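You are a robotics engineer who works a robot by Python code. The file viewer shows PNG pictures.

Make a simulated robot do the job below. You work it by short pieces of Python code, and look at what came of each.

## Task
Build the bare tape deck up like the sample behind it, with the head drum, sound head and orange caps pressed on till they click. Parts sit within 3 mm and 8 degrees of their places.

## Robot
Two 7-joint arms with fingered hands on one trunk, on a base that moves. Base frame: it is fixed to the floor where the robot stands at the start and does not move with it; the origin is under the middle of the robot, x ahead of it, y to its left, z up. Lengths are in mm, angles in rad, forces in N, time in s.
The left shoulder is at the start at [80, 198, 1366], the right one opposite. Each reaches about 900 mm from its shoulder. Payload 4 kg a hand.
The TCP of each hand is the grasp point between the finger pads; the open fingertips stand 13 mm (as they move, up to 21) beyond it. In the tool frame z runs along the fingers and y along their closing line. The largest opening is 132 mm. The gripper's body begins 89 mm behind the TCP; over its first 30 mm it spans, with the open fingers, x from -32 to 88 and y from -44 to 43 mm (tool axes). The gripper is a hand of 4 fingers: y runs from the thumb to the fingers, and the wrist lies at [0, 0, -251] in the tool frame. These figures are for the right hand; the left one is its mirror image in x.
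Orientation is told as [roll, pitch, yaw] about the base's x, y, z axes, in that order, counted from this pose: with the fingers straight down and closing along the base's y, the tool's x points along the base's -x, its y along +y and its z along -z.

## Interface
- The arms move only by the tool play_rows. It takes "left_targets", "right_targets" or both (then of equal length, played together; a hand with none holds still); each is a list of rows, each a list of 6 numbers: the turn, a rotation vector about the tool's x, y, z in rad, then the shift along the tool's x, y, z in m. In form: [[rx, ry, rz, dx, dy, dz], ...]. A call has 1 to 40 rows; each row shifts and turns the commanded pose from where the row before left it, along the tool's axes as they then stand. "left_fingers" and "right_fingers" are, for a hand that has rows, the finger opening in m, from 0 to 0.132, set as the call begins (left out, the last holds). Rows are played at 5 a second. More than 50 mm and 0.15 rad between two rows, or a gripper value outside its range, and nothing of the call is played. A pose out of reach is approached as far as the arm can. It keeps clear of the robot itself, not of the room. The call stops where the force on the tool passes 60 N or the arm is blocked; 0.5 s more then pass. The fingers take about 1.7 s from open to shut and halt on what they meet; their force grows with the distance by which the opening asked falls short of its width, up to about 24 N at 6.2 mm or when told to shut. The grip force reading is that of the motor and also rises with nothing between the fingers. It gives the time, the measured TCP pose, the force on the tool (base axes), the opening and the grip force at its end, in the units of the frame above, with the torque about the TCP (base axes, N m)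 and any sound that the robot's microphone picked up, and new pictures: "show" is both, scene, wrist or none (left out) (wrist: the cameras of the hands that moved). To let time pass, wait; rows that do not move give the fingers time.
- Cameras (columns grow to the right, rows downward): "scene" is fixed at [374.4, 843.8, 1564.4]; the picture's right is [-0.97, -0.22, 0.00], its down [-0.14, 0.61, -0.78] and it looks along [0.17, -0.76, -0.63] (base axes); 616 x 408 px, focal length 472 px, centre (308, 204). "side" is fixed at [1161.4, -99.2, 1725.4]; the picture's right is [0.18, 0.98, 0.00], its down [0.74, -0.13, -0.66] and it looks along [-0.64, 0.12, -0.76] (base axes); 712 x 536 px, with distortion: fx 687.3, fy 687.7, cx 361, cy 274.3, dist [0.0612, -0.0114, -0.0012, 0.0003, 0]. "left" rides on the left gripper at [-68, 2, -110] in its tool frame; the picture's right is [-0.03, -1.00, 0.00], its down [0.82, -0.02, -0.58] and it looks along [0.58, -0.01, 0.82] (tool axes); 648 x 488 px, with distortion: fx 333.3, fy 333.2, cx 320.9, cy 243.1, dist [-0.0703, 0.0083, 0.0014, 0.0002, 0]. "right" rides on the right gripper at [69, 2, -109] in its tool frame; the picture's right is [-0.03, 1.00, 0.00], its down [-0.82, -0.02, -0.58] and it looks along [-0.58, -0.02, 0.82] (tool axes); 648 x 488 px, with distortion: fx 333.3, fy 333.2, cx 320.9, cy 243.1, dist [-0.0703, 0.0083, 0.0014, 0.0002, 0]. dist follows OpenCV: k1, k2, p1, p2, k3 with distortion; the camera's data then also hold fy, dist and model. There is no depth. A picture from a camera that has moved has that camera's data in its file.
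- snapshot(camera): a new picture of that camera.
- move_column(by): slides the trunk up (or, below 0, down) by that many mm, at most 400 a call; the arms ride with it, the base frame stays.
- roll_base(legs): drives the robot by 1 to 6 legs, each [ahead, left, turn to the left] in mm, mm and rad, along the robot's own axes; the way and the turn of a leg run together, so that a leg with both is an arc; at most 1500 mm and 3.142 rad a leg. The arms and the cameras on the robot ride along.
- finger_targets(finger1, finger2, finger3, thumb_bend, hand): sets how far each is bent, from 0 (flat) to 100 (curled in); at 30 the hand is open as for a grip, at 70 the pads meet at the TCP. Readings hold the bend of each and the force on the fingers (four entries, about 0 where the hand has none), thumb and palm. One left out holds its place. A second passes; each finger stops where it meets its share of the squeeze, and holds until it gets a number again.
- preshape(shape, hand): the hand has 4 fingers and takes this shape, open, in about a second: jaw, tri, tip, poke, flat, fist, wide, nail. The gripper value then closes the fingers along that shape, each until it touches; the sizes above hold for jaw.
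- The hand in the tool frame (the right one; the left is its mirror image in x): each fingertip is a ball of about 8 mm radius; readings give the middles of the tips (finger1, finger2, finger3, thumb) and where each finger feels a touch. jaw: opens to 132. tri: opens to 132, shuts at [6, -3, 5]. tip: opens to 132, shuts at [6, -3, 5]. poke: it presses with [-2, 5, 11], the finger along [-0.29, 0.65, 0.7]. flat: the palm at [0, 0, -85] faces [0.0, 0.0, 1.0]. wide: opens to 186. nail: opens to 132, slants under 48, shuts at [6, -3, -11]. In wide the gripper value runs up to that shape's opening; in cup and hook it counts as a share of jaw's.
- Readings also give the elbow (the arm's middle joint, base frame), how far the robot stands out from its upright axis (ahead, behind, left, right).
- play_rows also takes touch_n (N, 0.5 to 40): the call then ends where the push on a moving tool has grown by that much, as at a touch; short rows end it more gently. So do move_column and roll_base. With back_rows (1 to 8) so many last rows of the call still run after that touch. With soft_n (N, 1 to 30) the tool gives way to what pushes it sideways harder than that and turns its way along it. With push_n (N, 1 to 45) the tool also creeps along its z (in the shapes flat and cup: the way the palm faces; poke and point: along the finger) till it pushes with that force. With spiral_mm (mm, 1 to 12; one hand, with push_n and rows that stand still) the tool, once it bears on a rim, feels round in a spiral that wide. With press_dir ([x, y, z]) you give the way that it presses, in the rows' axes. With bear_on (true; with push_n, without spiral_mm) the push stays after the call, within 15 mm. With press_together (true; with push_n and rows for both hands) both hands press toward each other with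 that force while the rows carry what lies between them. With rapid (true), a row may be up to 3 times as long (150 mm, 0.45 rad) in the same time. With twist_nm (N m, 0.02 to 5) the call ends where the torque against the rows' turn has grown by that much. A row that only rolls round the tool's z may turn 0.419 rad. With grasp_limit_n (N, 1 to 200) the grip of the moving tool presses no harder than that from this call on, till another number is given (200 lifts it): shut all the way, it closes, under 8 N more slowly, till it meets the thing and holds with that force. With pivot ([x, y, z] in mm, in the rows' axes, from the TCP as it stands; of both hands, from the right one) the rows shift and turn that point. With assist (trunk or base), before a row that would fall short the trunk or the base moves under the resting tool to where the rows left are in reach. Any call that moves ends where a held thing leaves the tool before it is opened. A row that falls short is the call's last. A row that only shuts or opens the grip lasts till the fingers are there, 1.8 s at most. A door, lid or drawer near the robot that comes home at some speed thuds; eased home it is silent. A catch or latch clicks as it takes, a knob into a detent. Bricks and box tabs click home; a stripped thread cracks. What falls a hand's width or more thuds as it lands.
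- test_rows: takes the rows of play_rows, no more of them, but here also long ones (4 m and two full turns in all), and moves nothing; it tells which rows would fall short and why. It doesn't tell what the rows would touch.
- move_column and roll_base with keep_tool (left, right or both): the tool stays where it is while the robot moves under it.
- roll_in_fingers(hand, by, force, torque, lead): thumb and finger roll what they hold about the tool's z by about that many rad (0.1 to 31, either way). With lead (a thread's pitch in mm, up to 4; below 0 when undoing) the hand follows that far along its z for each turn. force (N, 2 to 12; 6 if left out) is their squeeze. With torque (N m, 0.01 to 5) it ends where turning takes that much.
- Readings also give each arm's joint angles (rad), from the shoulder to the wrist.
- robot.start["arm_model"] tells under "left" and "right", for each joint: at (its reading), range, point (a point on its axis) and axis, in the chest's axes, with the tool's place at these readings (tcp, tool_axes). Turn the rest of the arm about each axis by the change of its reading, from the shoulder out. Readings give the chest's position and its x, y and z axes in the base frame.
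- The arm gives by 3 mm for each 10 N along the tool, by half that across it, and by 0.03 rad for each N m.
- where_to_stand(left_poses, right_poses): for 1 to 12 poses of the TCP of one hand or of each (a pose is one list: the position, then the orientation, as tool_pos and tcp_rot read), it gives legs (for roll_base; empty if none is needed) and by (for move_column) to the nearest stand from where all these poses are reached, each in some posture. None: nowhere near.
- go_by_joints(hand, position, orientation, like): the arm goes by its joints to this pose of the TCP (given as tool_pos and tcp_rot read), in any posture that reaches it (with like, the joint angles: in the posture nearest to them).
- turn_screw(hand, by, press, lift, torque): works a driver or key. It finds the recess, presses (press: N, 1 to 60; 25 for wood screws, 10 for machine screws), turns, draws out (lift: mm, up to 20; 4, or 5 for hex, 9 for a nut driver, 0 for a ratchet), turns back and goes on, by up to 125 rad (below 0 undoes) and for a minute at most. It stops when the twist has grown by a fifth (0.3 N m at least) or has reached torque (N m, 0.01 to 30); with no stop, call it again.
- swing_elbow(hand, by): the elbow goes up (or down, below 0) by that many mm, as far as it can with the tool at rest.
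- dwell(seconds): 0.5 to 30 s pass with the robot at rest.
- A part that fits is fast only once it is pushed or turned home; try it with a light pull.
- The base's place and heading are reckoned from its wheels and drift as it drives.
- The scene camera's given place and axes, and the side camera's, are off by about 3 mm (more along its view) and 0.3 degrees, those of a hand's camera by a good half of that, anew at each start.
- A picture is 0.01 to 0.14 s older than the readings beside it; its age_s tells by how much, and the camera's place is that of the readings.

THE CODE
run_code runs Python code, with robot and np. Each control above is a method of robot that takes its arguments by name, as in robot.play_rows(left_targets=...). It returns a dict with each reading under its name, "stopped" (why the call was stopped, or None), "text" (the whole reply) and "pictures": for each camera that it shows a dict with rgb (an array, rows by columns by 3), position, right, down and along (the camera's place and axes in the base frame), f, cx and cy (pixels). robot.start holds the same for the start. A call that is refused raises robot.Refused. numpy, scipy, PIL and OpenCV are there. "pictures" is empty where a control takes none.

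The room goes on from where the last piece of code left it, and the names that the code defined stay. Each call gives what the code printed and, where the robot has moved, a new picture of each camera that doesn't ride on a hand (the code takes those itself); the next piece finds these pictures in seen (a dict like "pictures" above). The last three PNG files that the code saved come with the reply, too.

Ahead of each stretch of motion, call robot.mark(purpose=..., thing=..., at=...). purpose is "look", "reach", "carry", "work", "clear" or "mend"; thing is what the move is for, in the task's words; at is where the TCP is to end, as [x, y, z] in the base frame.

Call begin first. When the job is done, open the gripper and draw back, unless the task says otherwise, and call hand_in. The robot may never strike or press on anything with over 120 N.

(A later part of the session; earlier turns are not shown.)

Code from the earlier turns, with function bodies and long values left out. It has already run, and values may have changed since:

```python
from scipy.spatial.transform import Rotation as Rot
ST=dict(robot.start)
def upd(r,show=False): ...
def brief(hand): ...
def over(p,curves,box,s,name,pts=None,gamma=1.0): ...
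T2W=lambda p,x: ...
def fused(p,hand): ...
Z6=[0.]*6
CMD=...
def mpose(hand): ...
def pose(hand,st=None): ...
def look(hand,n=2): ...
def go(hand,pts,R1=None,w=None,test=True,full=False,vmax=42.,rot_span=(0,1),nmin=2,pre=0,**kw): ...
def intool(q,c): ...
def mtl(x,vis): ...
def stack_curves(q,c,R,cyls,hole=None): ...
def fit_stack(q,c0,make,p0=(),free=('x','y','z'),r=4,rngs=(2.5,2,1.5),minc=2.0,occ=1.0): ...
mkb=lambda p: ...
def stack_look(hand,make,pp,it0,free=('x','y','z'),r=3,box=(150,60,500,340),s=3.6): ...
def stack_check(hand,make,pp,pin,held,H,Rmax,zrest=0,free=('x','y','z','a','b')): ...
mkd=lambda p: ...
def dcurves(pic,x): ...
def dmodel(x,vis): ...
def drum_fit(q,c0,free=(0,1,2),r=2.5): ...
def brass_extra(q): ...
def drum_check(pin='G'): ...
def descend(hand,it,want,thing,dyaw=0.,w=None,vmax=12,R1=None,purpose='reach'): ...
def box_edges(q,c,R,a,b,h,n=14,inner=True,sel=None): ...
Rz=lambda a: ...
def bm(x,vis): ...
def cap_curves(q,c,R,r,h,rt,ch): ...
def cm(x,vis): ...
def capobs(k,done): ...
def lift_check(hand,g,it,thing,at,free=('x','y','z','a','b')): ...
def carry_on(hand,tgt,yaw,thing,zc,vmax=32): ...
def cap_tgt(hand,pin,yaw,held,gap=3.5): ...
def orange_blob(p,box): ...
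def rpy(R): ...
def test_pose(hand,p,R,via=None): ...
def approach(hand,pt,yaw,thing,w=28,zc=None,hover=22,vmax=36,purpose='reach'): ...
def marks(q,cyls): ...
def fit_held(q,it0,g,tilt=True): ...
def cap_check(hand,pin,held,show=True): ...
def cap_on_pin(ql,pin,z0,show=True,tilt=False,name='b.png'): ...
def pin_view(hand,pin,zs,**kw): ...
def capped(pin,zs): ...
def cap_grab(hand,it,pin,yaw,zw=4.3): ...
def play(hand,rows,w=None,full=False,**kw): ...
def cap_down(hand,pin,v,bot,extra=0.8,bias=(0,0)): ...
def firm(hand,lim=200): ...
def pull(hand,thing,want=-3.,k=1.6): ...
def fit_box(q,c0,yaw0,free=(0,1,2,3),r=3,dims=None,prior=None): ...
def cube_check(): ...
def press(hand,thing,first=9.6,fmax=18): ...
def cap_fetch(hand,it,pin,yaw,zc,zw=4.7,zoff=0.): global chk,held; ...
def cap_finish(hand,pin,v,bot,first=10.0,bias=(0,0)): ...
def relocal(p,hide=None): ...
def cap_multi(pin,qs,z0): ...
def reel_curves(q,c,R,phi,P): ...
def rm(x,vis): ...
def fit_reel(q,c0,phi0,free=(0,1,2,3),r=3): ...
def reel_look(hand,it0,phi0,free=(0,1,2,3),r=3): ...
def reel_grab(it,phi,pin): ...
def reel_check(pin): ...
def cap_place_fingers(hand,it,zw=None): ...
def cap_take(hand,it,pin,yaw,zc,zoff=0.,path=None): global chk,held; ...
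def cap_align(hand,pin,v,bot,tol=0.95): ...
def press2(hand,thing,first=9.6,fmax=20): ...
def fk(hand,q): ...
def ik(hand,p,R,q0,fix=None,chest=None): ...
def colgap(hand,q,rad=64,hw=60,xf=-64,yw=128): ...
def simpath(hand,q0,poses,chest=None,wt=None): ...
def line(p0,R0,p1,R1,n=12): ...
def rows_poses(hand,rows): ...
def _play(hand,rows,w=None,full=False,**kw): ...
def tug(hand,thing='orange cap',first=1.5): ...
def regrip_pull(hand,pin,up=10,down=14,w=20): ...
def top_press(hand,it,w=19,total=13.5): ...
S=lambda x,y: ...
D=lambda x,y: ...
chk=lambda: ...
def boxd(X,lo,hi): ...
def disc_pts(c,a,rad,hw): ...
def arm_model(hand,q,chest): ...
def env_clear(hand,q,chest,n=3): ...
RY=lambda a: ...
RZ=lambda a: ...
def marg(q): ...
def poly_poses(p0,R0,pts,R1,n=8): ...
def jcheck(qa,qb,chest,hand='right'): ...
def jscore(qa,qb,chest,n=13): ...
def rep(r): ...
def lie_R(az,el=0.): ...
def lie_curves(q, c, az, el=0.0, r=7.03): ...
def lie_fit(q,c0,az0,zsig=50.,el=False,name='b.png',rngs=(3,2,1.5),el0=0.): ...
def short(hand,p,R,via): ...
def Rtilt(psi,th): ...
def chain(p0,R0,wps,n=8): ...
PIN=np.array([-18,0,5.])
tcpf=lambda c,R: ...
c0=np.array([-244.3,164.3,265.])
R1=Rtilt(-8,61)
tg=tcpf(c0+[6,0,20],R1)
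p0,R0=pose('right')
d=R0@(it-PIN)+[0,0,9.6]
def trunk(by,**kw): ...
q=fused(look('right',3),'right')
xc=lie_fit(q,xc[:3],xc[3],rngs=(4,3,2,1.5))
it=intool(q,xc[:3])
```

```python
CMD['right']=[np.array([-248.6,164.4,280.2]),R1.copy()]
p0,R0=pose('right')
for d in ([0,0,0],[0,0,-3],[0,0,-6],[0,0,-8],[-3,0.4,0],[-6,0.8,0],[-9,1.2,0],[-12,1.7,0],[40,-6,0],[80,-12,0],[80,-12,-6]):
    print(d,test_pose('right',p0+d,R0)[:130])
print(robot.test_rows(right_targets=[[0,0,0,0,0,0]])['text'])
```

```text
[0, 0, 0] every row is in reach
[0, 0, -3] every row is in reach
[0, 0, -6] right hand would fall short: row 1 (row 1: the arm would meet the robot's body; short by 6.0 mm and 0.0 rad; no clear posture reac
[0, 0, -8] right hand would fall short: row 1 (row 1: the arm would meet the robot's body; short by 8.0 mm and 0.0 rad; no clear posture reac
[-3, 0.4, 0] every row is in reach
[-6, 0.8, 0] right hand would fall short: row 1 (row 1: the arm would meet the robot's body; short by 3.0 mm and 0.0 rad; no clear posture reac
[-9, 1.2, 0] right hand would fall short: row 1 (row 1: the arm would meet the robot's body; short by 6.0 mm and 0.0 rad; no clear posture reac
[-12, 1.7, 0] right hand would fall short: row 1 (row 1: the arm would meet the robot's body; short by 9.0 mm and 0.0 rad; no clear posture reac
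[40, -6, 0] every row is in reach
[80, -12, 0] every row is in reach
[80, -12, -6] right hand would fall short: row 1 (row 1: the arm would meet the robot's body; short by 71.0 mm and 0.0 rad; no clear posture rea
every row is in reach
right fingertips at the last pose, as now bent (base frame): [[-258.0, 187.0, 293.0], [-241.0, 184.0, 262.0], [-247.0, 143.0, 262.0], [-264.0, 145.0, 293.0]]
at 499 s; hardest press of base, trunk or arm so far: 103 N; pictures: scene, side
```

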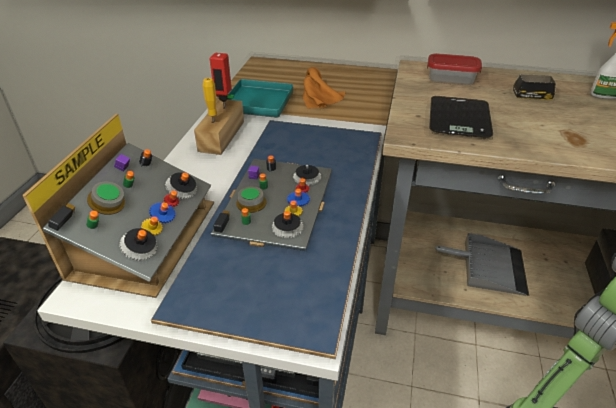

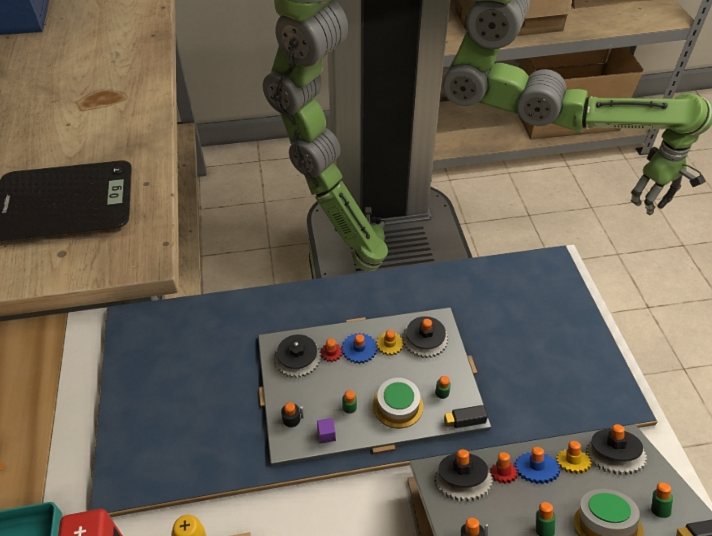

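```python
robot.mark(purpose='mend',thing='orange cap',at=list(pose('right')[0]+[75,-11,0]))
rows=[[0,0,0,*(R0.T@np.array([-2.8,0.4,0])/1000)]]+[Z6]*6
r=play('right',rows,w=0,grasp_limit_n=2); print(ST['right_fingertips'],ST['right_finger forces'],r.get('right_touch'))
q=fused(look('right',3),'right')
xc=lie_fit(q,xc[:3],xc[3],zsig=0.5,rngs=(3,2,1.5)); it=intool(q,xc[:3]); print('cap - pinch (base axes)',q['tR']@(it-PIN))
```

```text
right pos [-249.8, 164.3, 279.3] rot [0.003, 1.066, -0.14] F [0.6, 0.2, 2.4] w 0.0 gf 2.0 stopped: None
  >> right joints allow a turn about the tool's z of: [0.0, 0.0] | hardest press of base, trunk or arm so far: 103 N | stops so far: 1
  cmd [-251.4  164.8  280.2] reading-cmd [ 1.6 -0.5 -0.9]
[[17.6, 7.5, 5.0], [-18.1, 12.8, 5.9], [-17.7, -13.0, 6.6], [17.9, -7.6, 5.3]] [0.0, 3.3, 3.5, 0.0, 0.0, 0.0] [None, [-19.7, 6.3, 6.7], [-21.4, -8.2, 7.3], None]
cap [-244.19  162.93  252.98] az -9.6 el 0.0 (66, 0.21930662547007057) in tool [-25.98  -1.05   8.03]
cap - pinch (base axes) [ 1.04 -1.2  -8.45]
at 501 s; hardest press of base, trunk or arm so far: 103 N; pictures: scene, side, b.png
```

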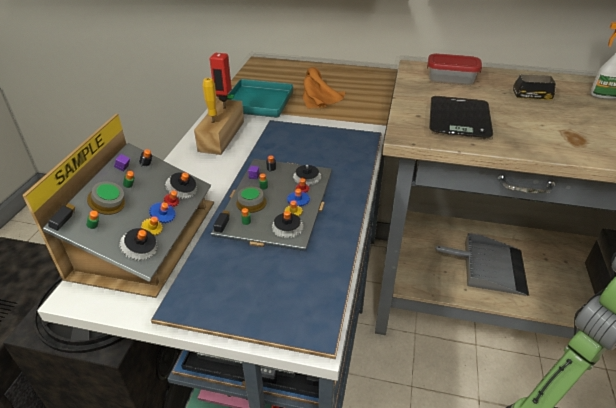

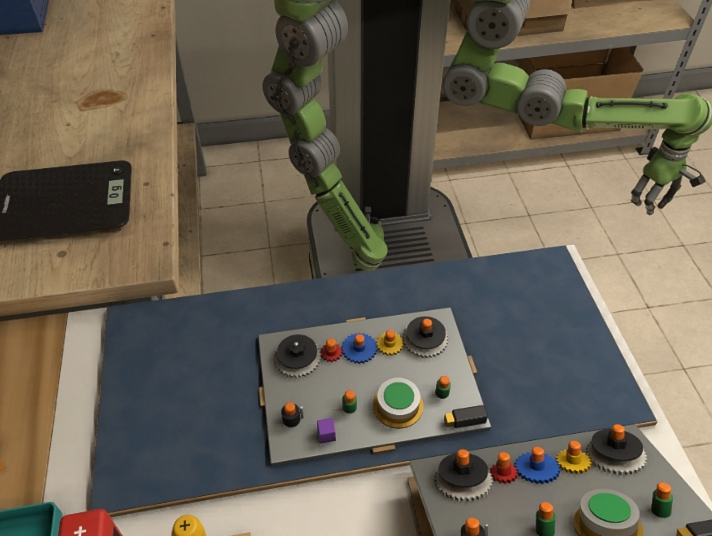

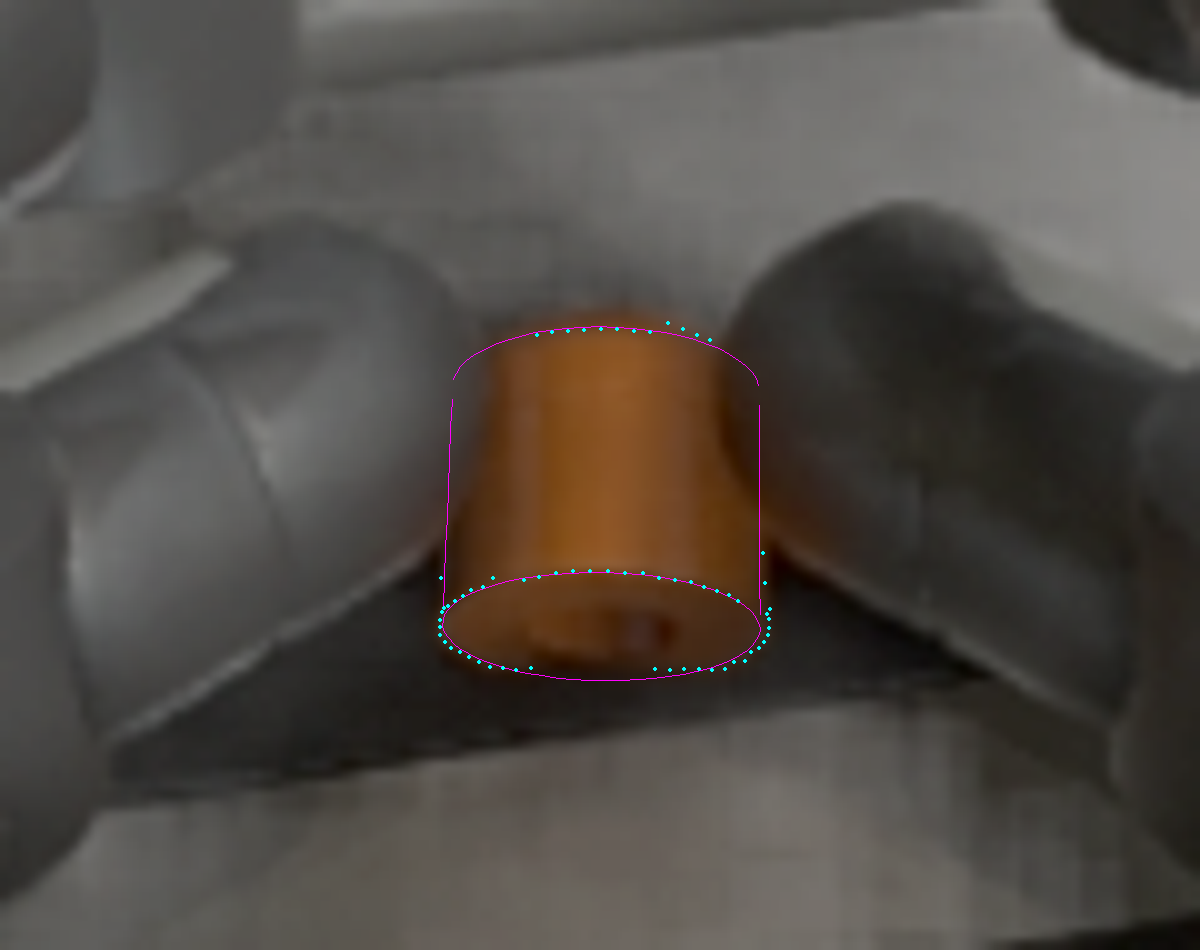

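```python
p0,R0=pose('right'); u=np.array([np.cos(np.radians(-8)),np.sin(np.radians(-8)),0])
r=play('right',[[0,0,0,*(R0.T@(u*s)/1000)] for s in (3,5,6,6)]); print(ST['right_fingertips'],ST['right_finger forces'],r.get('right_touch'))
q=fused(look('right',3),'right')
xc=lie_fit(q,T2W(q,[-23.5,-0.5,6.5]),xc[3],zsig=1.5,rngs=(3,2,1.5),el=True); it=intool(q,xc[:3]); print('cap - pinch (base axes)',q['tR']@(it-PIN))
```

```text
right pos [-234.8, 162.3, 280.6] rot [0.001, 1.067, -0.139] F [-0.1, -0.3, 0.6] w 0.0 gf 1.8 stopped: None
  >> right joints allow a turn about the tool's z of: [0.0, 0.0] | hardest press of base, trunk or arm so far: 103 N | stops so far: 1
  cmd [-231.59  162.02  280.2 ] reading-cmd [-3.21  0.28  0.4 ]
[[17.6, 5.2, 4.9], [-17.9, 11.1, 5.6], [-17.7, -13.0, 6.6], [17.9, -7.6, 5.3]] [0.1, 2.5, 2.6, 0.0, 0.0, 0.0] [None, [-21.1, 5.1, 6.9], [-21.0, -7.0, 7.7], None]
cap [-227.79  160.05  259.24] az -7.9 el -2.5 (77, 0.1807493012745565) in tool [-22.45  -0.83   4.09]
cap - pinch (base axes) [ 2.8  -1.23 -3.46]
at 502 s; hardest press of base, trunk or arm so far: 103 N; pictures: scene, side, b.png
```

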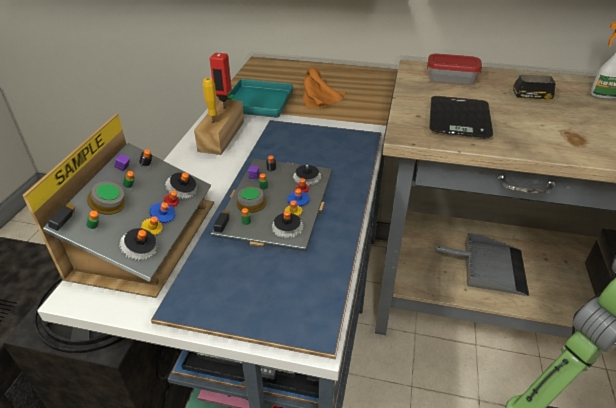

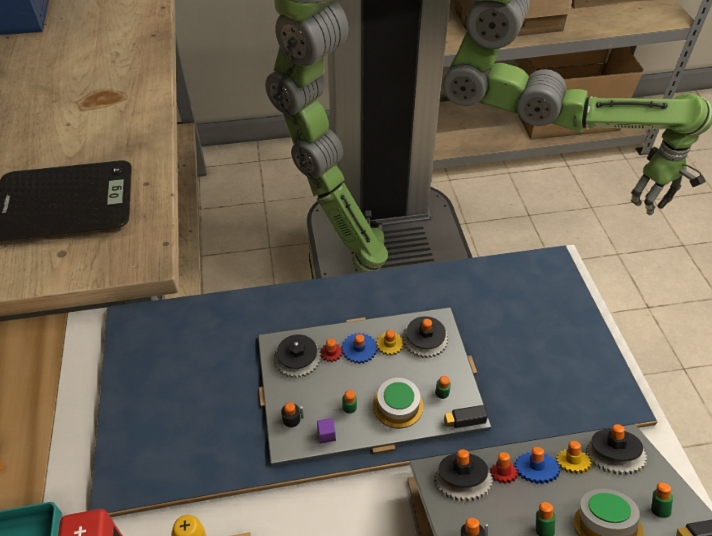

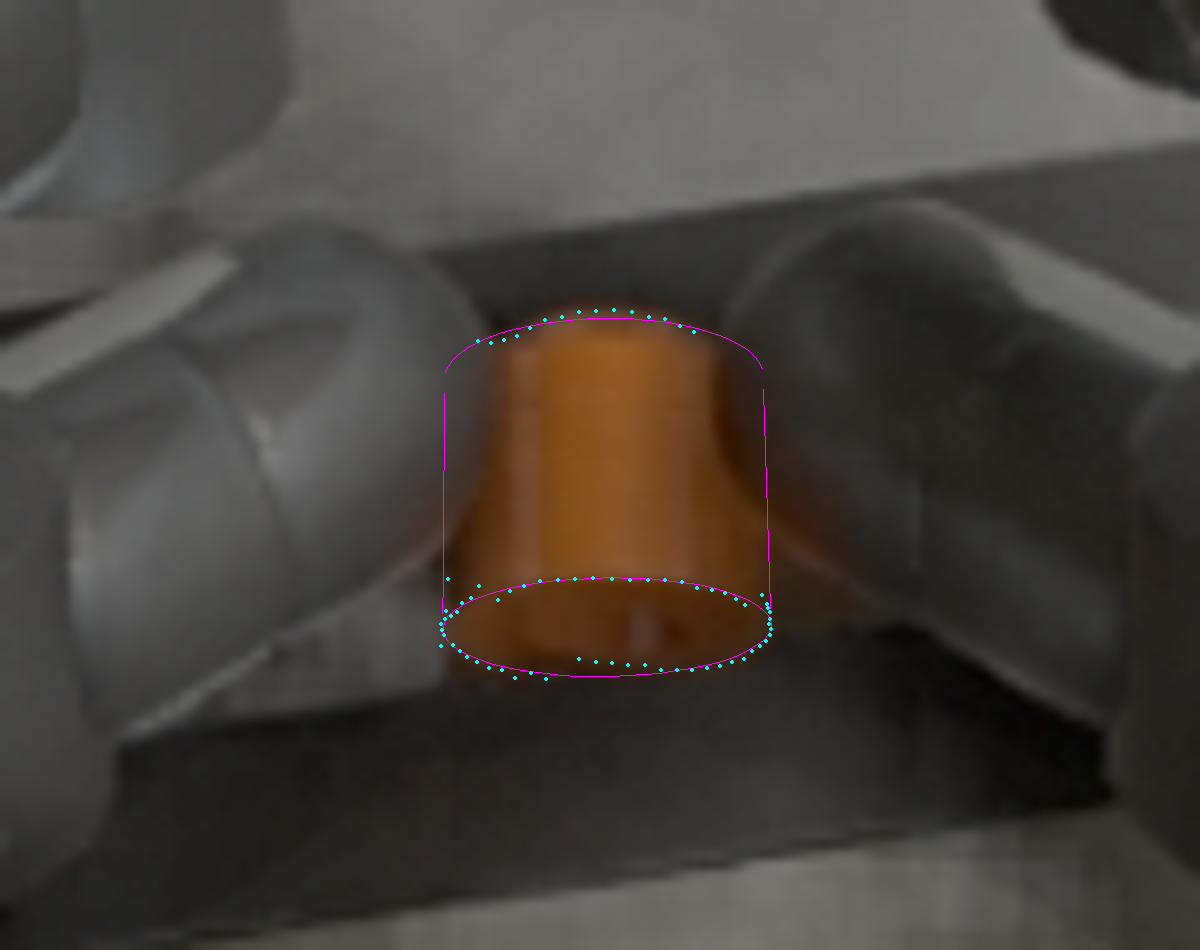

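```python
p0,R0=pose('right')
r=play('right',[[0,0,0,*(R0.T@(u*s)/1000)] for s in (4,7,9,10,10,9,7,5,3)]); print(ST['right_fingertips'],ST['right_finger forces'],r.get('right_touch'))
q=fused(look('right',3),'right')
xc=lie_fit(q,T2W(q,[-23.5,-0.5,5.5]),xc[3],zsig=1.5,rngs=(3,2,1.5),el=True); it=intool(q,xc[:3]); print('cap - pinch (base axes)',q['tR']@(it-PIN))
over(q,[],(0,0,648,488),2,'a.png',gamma=0.7)
```

```text
right pos [-228.4, 160.8, 279.8] rot [0.001, 1.067, -0.139] F [-0.8, 1.7, 0.8] w 0.0 gf 2.0 stopped: None
  >> right hand out of reach, approached as far as the arm can: row 2 (row 2: the arm would meet the robot's body; short by 4.0 mm and 0.0 rad) | right joints allow a turn about the tool's z of: [0.0, 0.0] | hardest press of base, trunk or arm so far: 103 N | stops so far: 1
  cmd [-168.22  153.11  280.2 ] reading-cmd [-60.18   7.69  -0.4 ]
[[17.6, 5.2, 4.9], [-18.0, 12.5, 6.1], [-17.7, -13.0, 6.6], [17.9, -7.6, 5.3]] [0.1, 3.4, 2.8, 0.1, 0.1, 0.0] [None, [-20.9, 6.4, 6.5], [-20.0, -7.1, 7.2], None]
cap [-221.05  159.54  257.43] az -7.9 el -2.7 (74, 0.22843004353344815) in tool [-22.74  -0.64   5.03]
cap - pinch (base axes) [ 2.16 -0.94 -4.16]
at 503 s; hardest press of base, trunk or arm so far: 103 N; pictures: scene, side, b.png, a.png
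```

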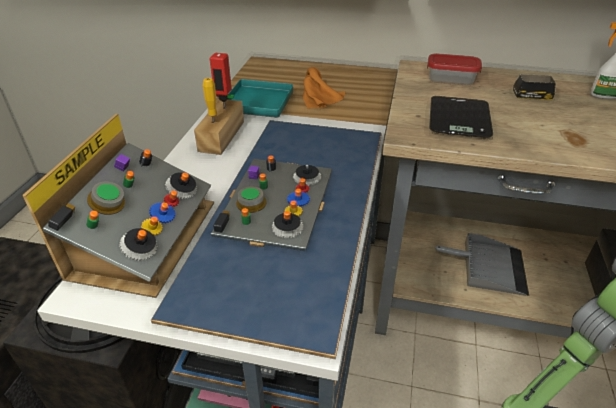

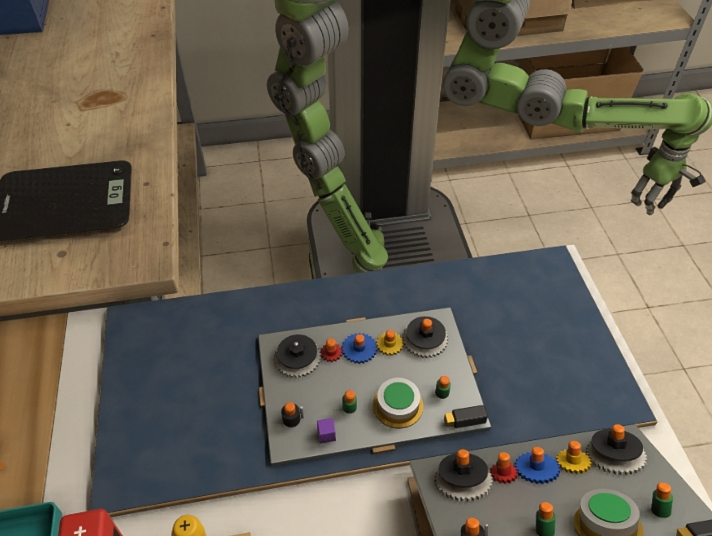

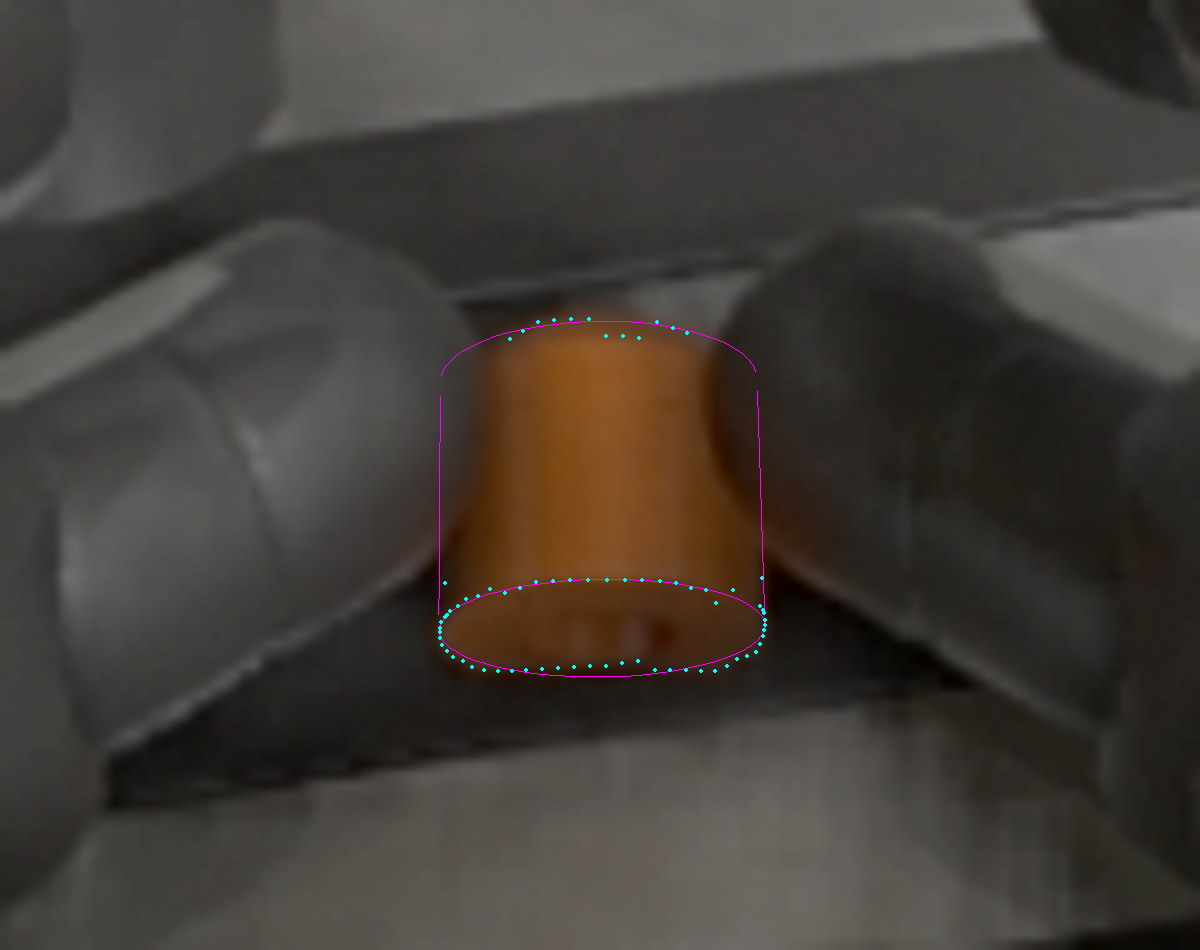

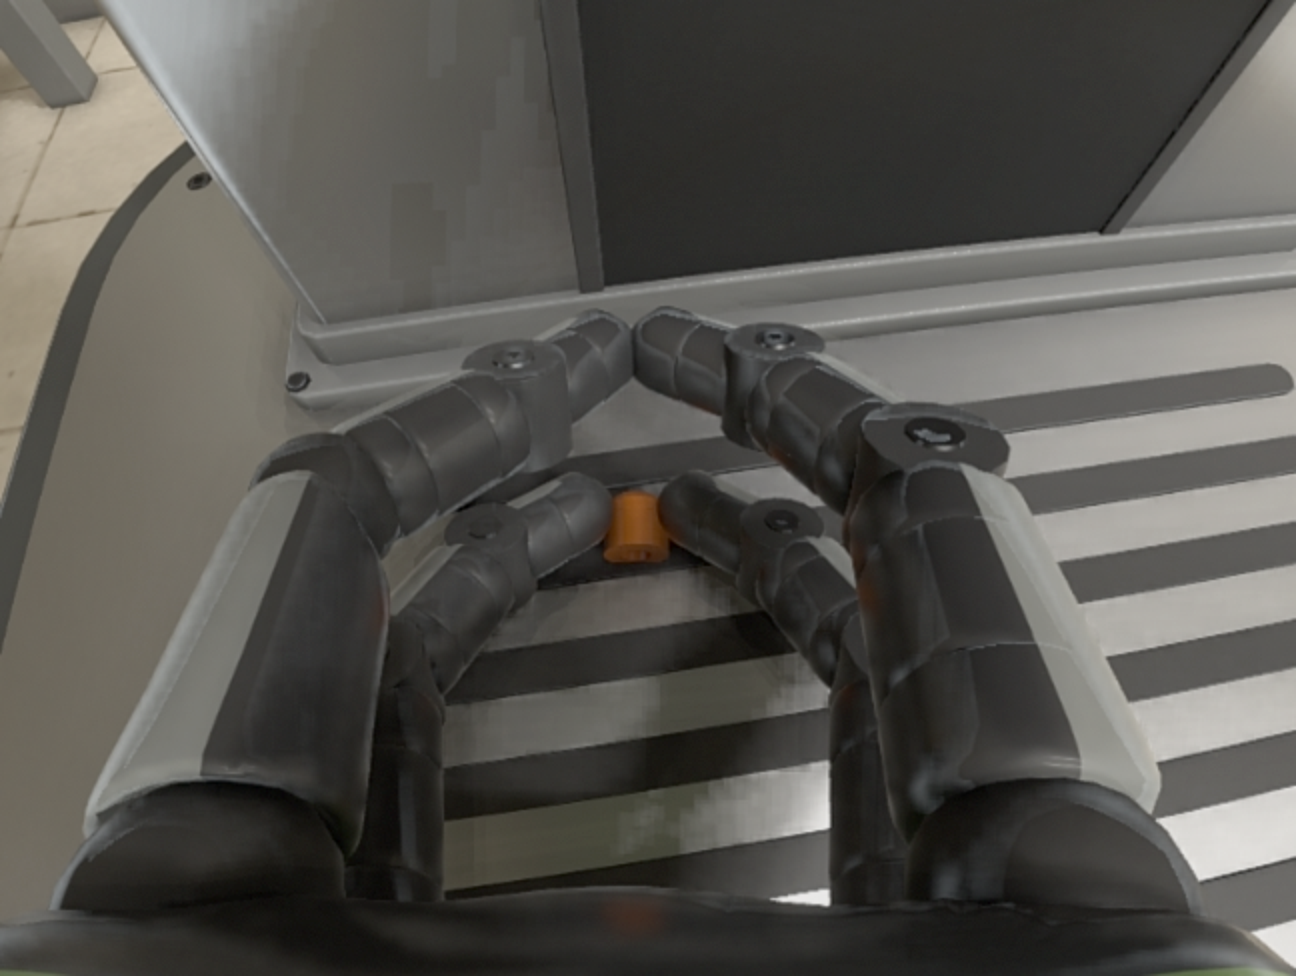

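```python
CMD['right']=[np.array([-225.0,161.0,280.2]),R1.copy()]; p0,R0=pose('right')
rows=[[0,0,0,*(R0.T@(u*s+[0,0,z])/1000)] for s,z in ((3,1.0),(7,0.4),(9,0.1),(10,0.1),(10,0),(9,0),(7,0),(4,0))]
print(robot.test_rows(right_targets=[[float(x) for x in r_] for r_ in rows])['text'][:200])
r=play('right',rows); print(ST['right_fingertips'],ST['right_finger forces'],r.get('right_touch'))
q=fused(look('right',3),'right')
xc=lie_fit(q,T2W(q,[-23.5,-0.5,5.5]),xc[3],zsig=1.5,rngs=(3,2,1.5),el=True); it=intool(q,xc[:3]); print('cap - pinch (base axes)',q['tR']@(it-PIN))
```

```text
every row is in reach
right fingertips at the last pose, as now bent (base frame): [[-182.0, 161.0, 295.0], [-164.0, 164.0, 264.0], [-168.0, 140.0, 264.0], [-184.0, 148.0, 295.0]]
right pos [-170.5, 153.1, 283.9] rot [0.001, 1.067, -0.138] F [1.0, -0.1, 0.1] w 0.0 gf 2.0 stopped: None
  >> right joints allow a turn about the tool's z of: [0.0, 0.0] | hardest press of base, trunk or arm so far: 103 N | stops so far: 1
  cmd [-166.57  152.79  281.8 ] reading-cmd [-3.93  0.31  2.1 ]
[[17.6, 5.2, 4.9], [-18.0, 10.7, 6.4], [-17.7, -13.0, 6.6], [17.9, -7.6, 5.3]] [0.0, 2.6, 2.5, 0.0, 0.1, 0.1] [None, [-21.7, 5.8, 6.7], [-21.5, -7.2, 6.2], None]
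cap [-162.27  151.15  262.37] az -8.2 el -1.6 (76, 0.13835456704263055) in tool [-22.08  -0.8    3.46]
cap - pinch (base axes) [ 3.18 -1.25 -2.83]
at 505 s; hardest press of base, trunk or arm so far: 103 N; pictures: scene, side, b.png
```

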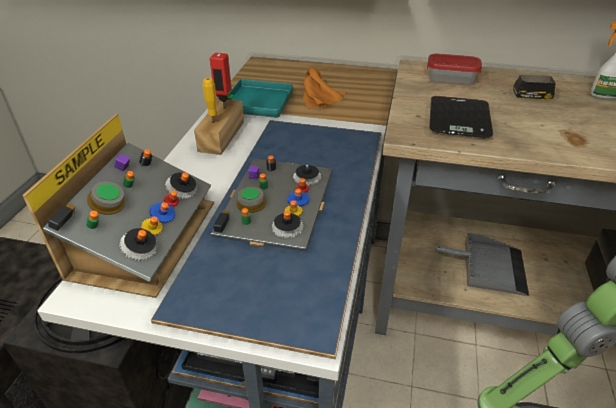

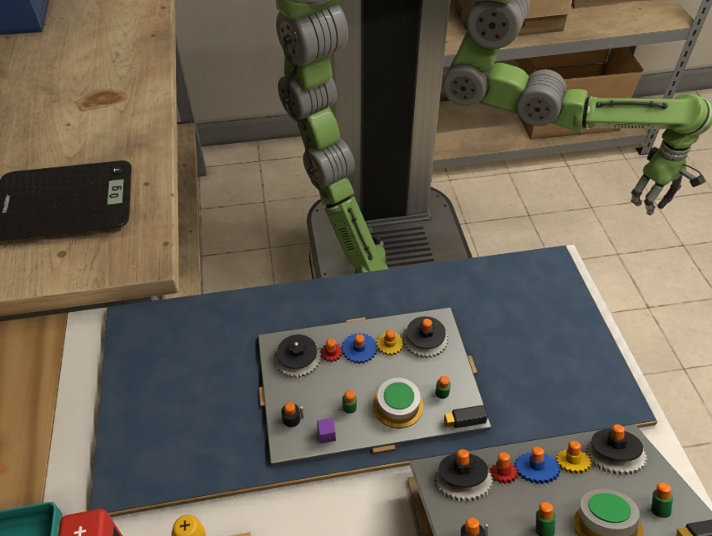

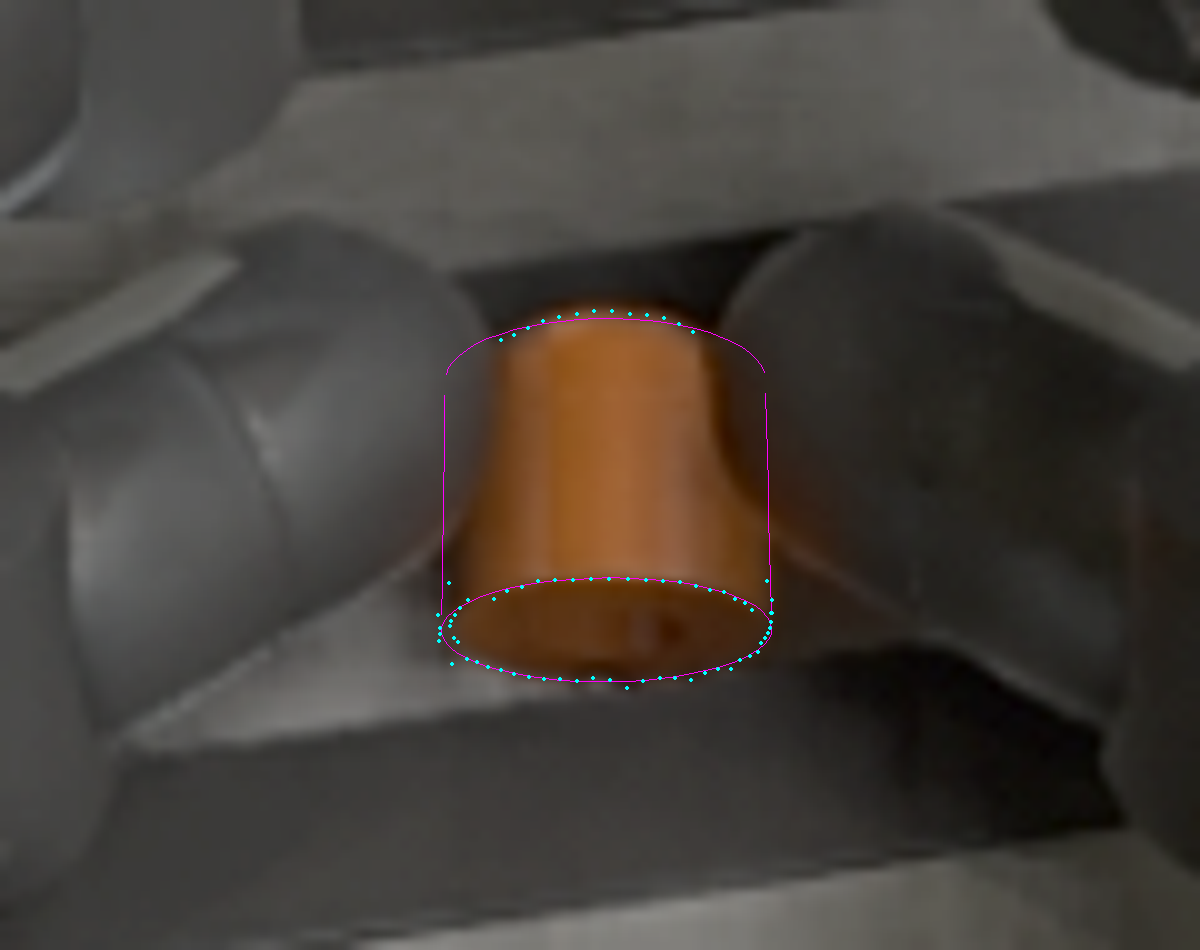

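```python
p0,R0=pose('right')
play('right',[[0,0,0,*(R0.T@np.array([0,0,-1.4])/1000)]])
r=play('right',[Z6]*2+[[0,0,0,*(R0.T@np.array([0,0,z])/1000)] for z in (4,9,9,5)],w=28); print(r.get('heard'))
q=fused(look('right',3),'right')
xc=lie_fit(q,[-163,151.3,256.5],xc[3],zsig=1.0,rngs=(5,3,2,1.5)); it=intool(q,xc[:3])
```

```text
right pos [-167.8, 153.9, 281.3] rot [0.001, 1.067, -0.138] F [-0.5, -0.1, 0.2] w 0.0 gf 1.7 stopped: None
  >> right joints allow a turn about the tool's z of: [0.0, 0.0] | hardest press of base, trunk or arm so far: 103 N | stops so far: 1
  cmd [-166.57  152.79  280.4 ] reading-cmd [-1.23  1.11  0.9 ]
right pos [-169.4, 152.0, 308.0] rot [-0.001, 1.062, -0.14] F [-0.2, 0.5, 0.3] w 28.7 gf 0.0 stopped: None
  >> right joints allow a turn about the tool's z of: [3.491, -2.793] | hardest press of base, trunk or arm so far: 103 N | stops so far: 1
  cmd [-166.57  152.79  307.4 ] reading-cmd [-2.83 -0.79  0.6 ]
None
cap [-162.54  151.46  255.27] az -8.7 el -0.1 (92, 0.2696856143441576) in tool [-49.68   0.37  19.91]
at 508 s; hardest press of base, trunk or arm so far: 103 N; pictures: scene, side, b.png
```

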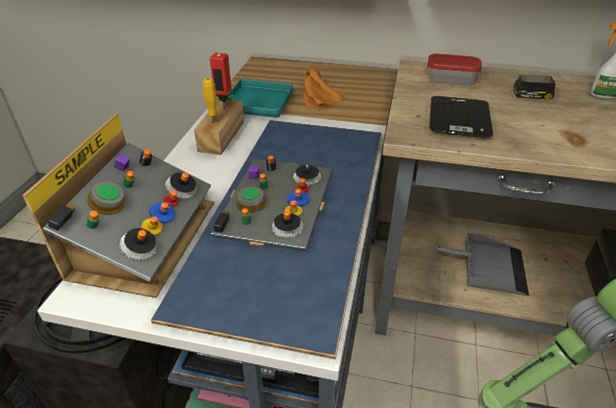

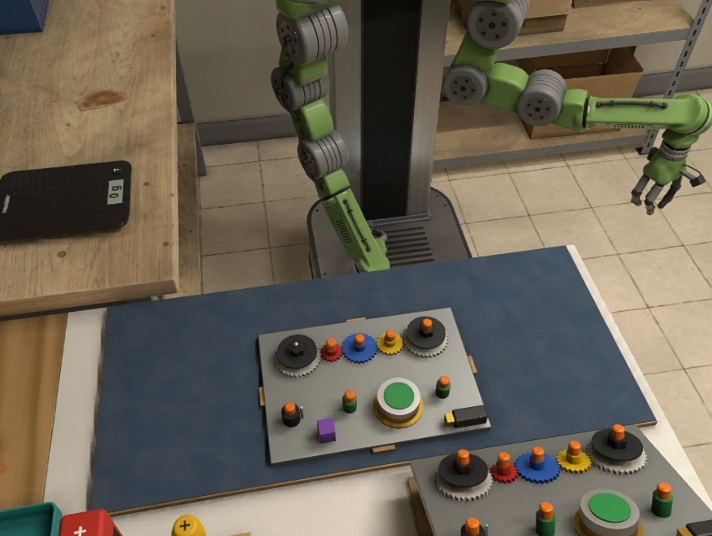

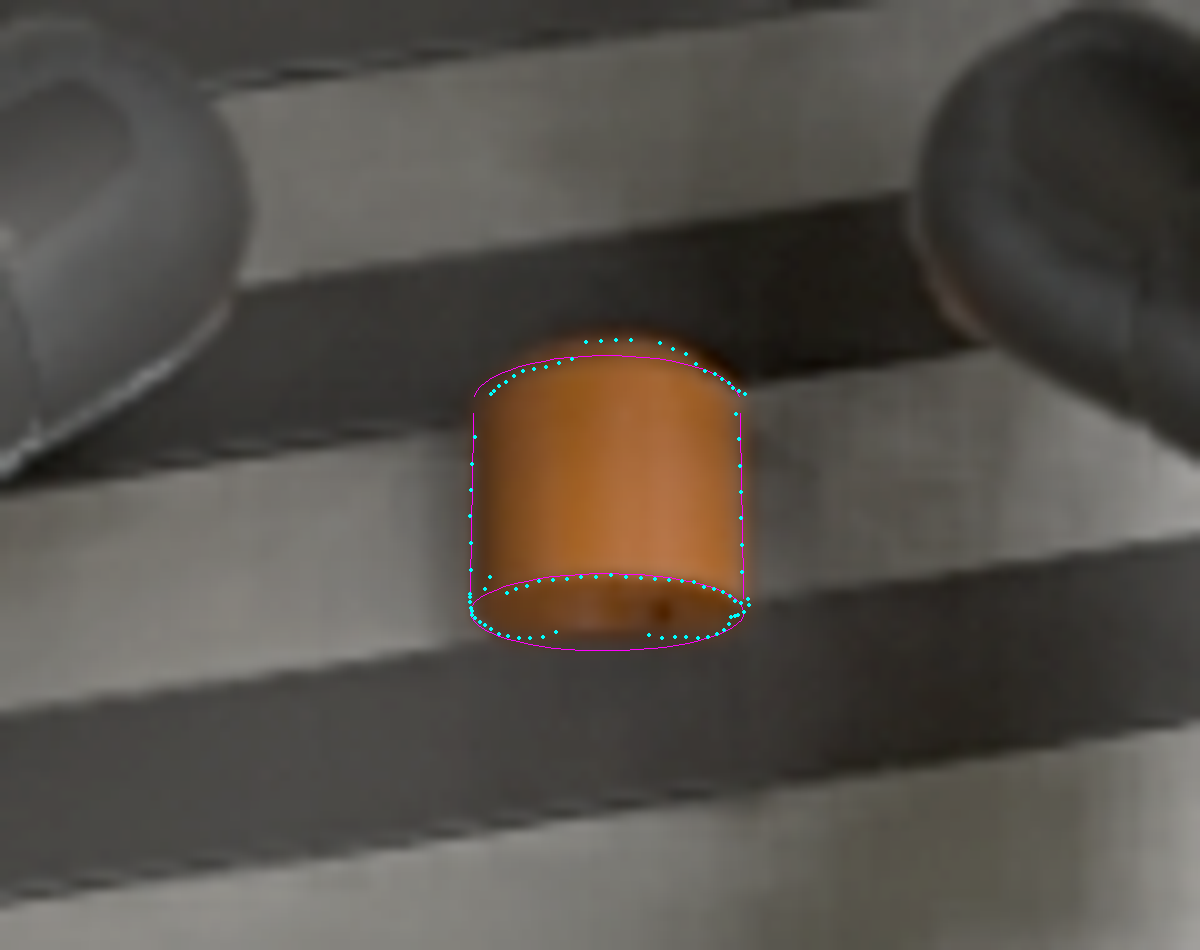

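```python
cc=np.array([-162.5,151.5,256.3])+lie_R(xc[3])[:,2]*(-1.0)   # middle between the two ends
R3=Rtilt(np.degrees(xc[3])+90,56)
robot.mark(purpose='mend',thing='orange cap',at=list(tcpf(cc+[0,0,2],R3)))
r=upd(robot.preshape(shape='nail',hand='right')); print(ST['right_fingertips'],ST['right_width'])
p0,R0=pose('right'); chest=np.array(ST['chest position'])
a=p0+R0@PIN; b=cc+[0,0,26]; rows=[]; rv=Rot.from_matrix(R3@R0.T).as_rotvec(); n=14; pp,RR=p0,R0
for i in range(1,n+1):
    s=i/n; s=0.5*s+0.5*(3*s*s-2*s**3); Rn=Rot.from_rotvec(rv*s).as_matrix()@R0; pn=a+(b-a)*s+[0,0,6*np.sin(np.pi*s)]-Rn@PIN
    rows.append([*Rot.from_matrix(RR.T@Rn).as_rotvec(),*(RR.T@(pn-pp)/1000)]); pp,RR=pn,Rn
print(max(np.linalg.norm(x[:3]) for x in rows))
Q=simpath('right',ST['right_joint angles'],rows_poses('right',rows)); print('margin %.2f'%min(marg(q_) for q_ in Q),min([x for q_ in Q for x in env_clear('right',q_,chest,6) if x[1]!='fing']),min(env_clear('right',q_,chest,1)[0] for q_ in Q),np.round(Q[-1],2))
print(robot.test_rows(right_targets=[[float(x) for x in r_] for r_ in rows])['text'][:400])
```

```text
[[17.7, 73.0, 4.8], [-18.4, 73.3, 5.5], [-18.0, -72.4, 6.1], [18.3, -72.0, 5.2]] 122.2
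0.13873475097452823
margin 0.30 (67, 'wrist', 'base') (25, 'fing', 'base') [-1.57  0.14  0.28  0.41  0.93 -2.25 -0.65]
every row is in reach
right fingertips at the last pose, as now bent (base frame): [[-241.0, 143.0, 314.0], [-239.0, 163.0, 284.0], [-93.0, 140.0, 284.0], [-95.0, 120.0, 314.0]]
at 509 s; hardest press of base, trunk or arm so far: 103 N; pictures: scene, side
```

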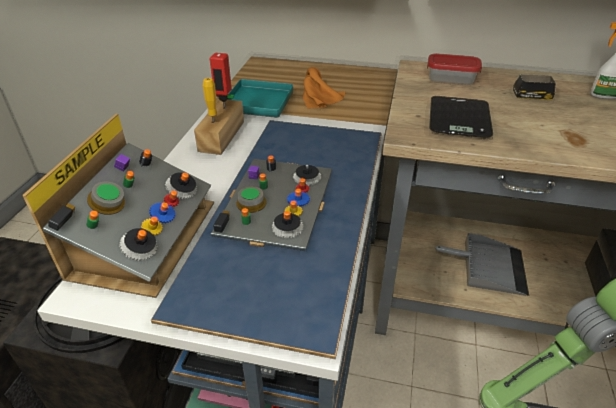

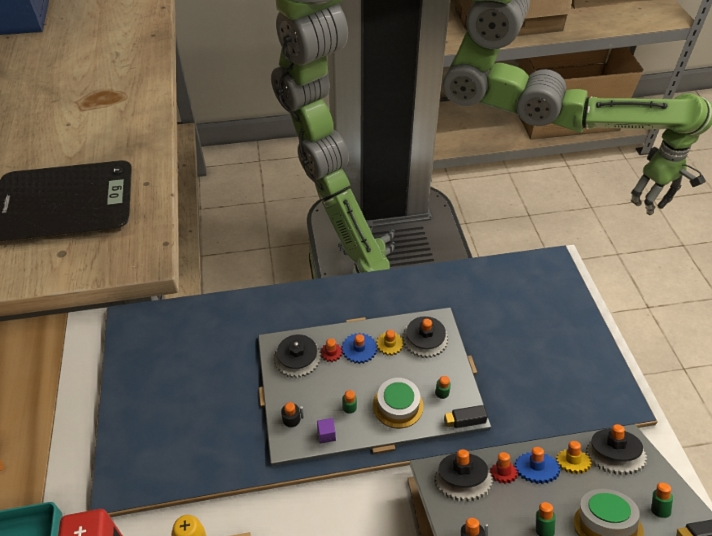

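```python
r=play('right',rows,w=27,grasp_limit_n=200); print(ST['right_fingertips'],ST['right_bend'],ST['right_joint angles'])
q=fused(look('right',3),'right'); over(q,[],(0,0,648,488),2,'a.png',gamma=0.7)
xc2=lie_fit(q,[-162.5,151.5,256.3],xc[3],zsig=1.5,rngs=(6,4,2,1.5)); it=intool(q,xc2[:3])
```

```text
right pos [-167.6, 146.3, 302.6] rot [-0.004, 0.982, 1.415] F [-0.4, 0.6, -0.6] w 27.4 gf 0.1 stopped: None
  >> right joints allow a turn about the tool's z of: [3.665, -2.443] | hardest press of base, trunk or arm so far: 103 N | stops so far: 1
  cmd [-164.39  145.8   300.02] reading-cmd [-3.21  0.5   2.58]
[[18.0, 22.7, -9.6], [-18.5, 21.7, -9.9], [-18.0, -21.8, -10.5], [17.9, -21.6, -10.5]] [67.0, 67.0, 67.0, 52.0] [-1.574, 0.119, 0.325, 0.384, 0.939, -2.257, -0.644]
cap [-163.19  153.22  259.77] az -0.1 el -0.1 (88, 0.3048548580075142) in tool [-39.25  -2.15  17.63]
at 512 s; hardest press of base, trunk or arm so far: 103 N; pictures: scene, side, a.png, b.png
```

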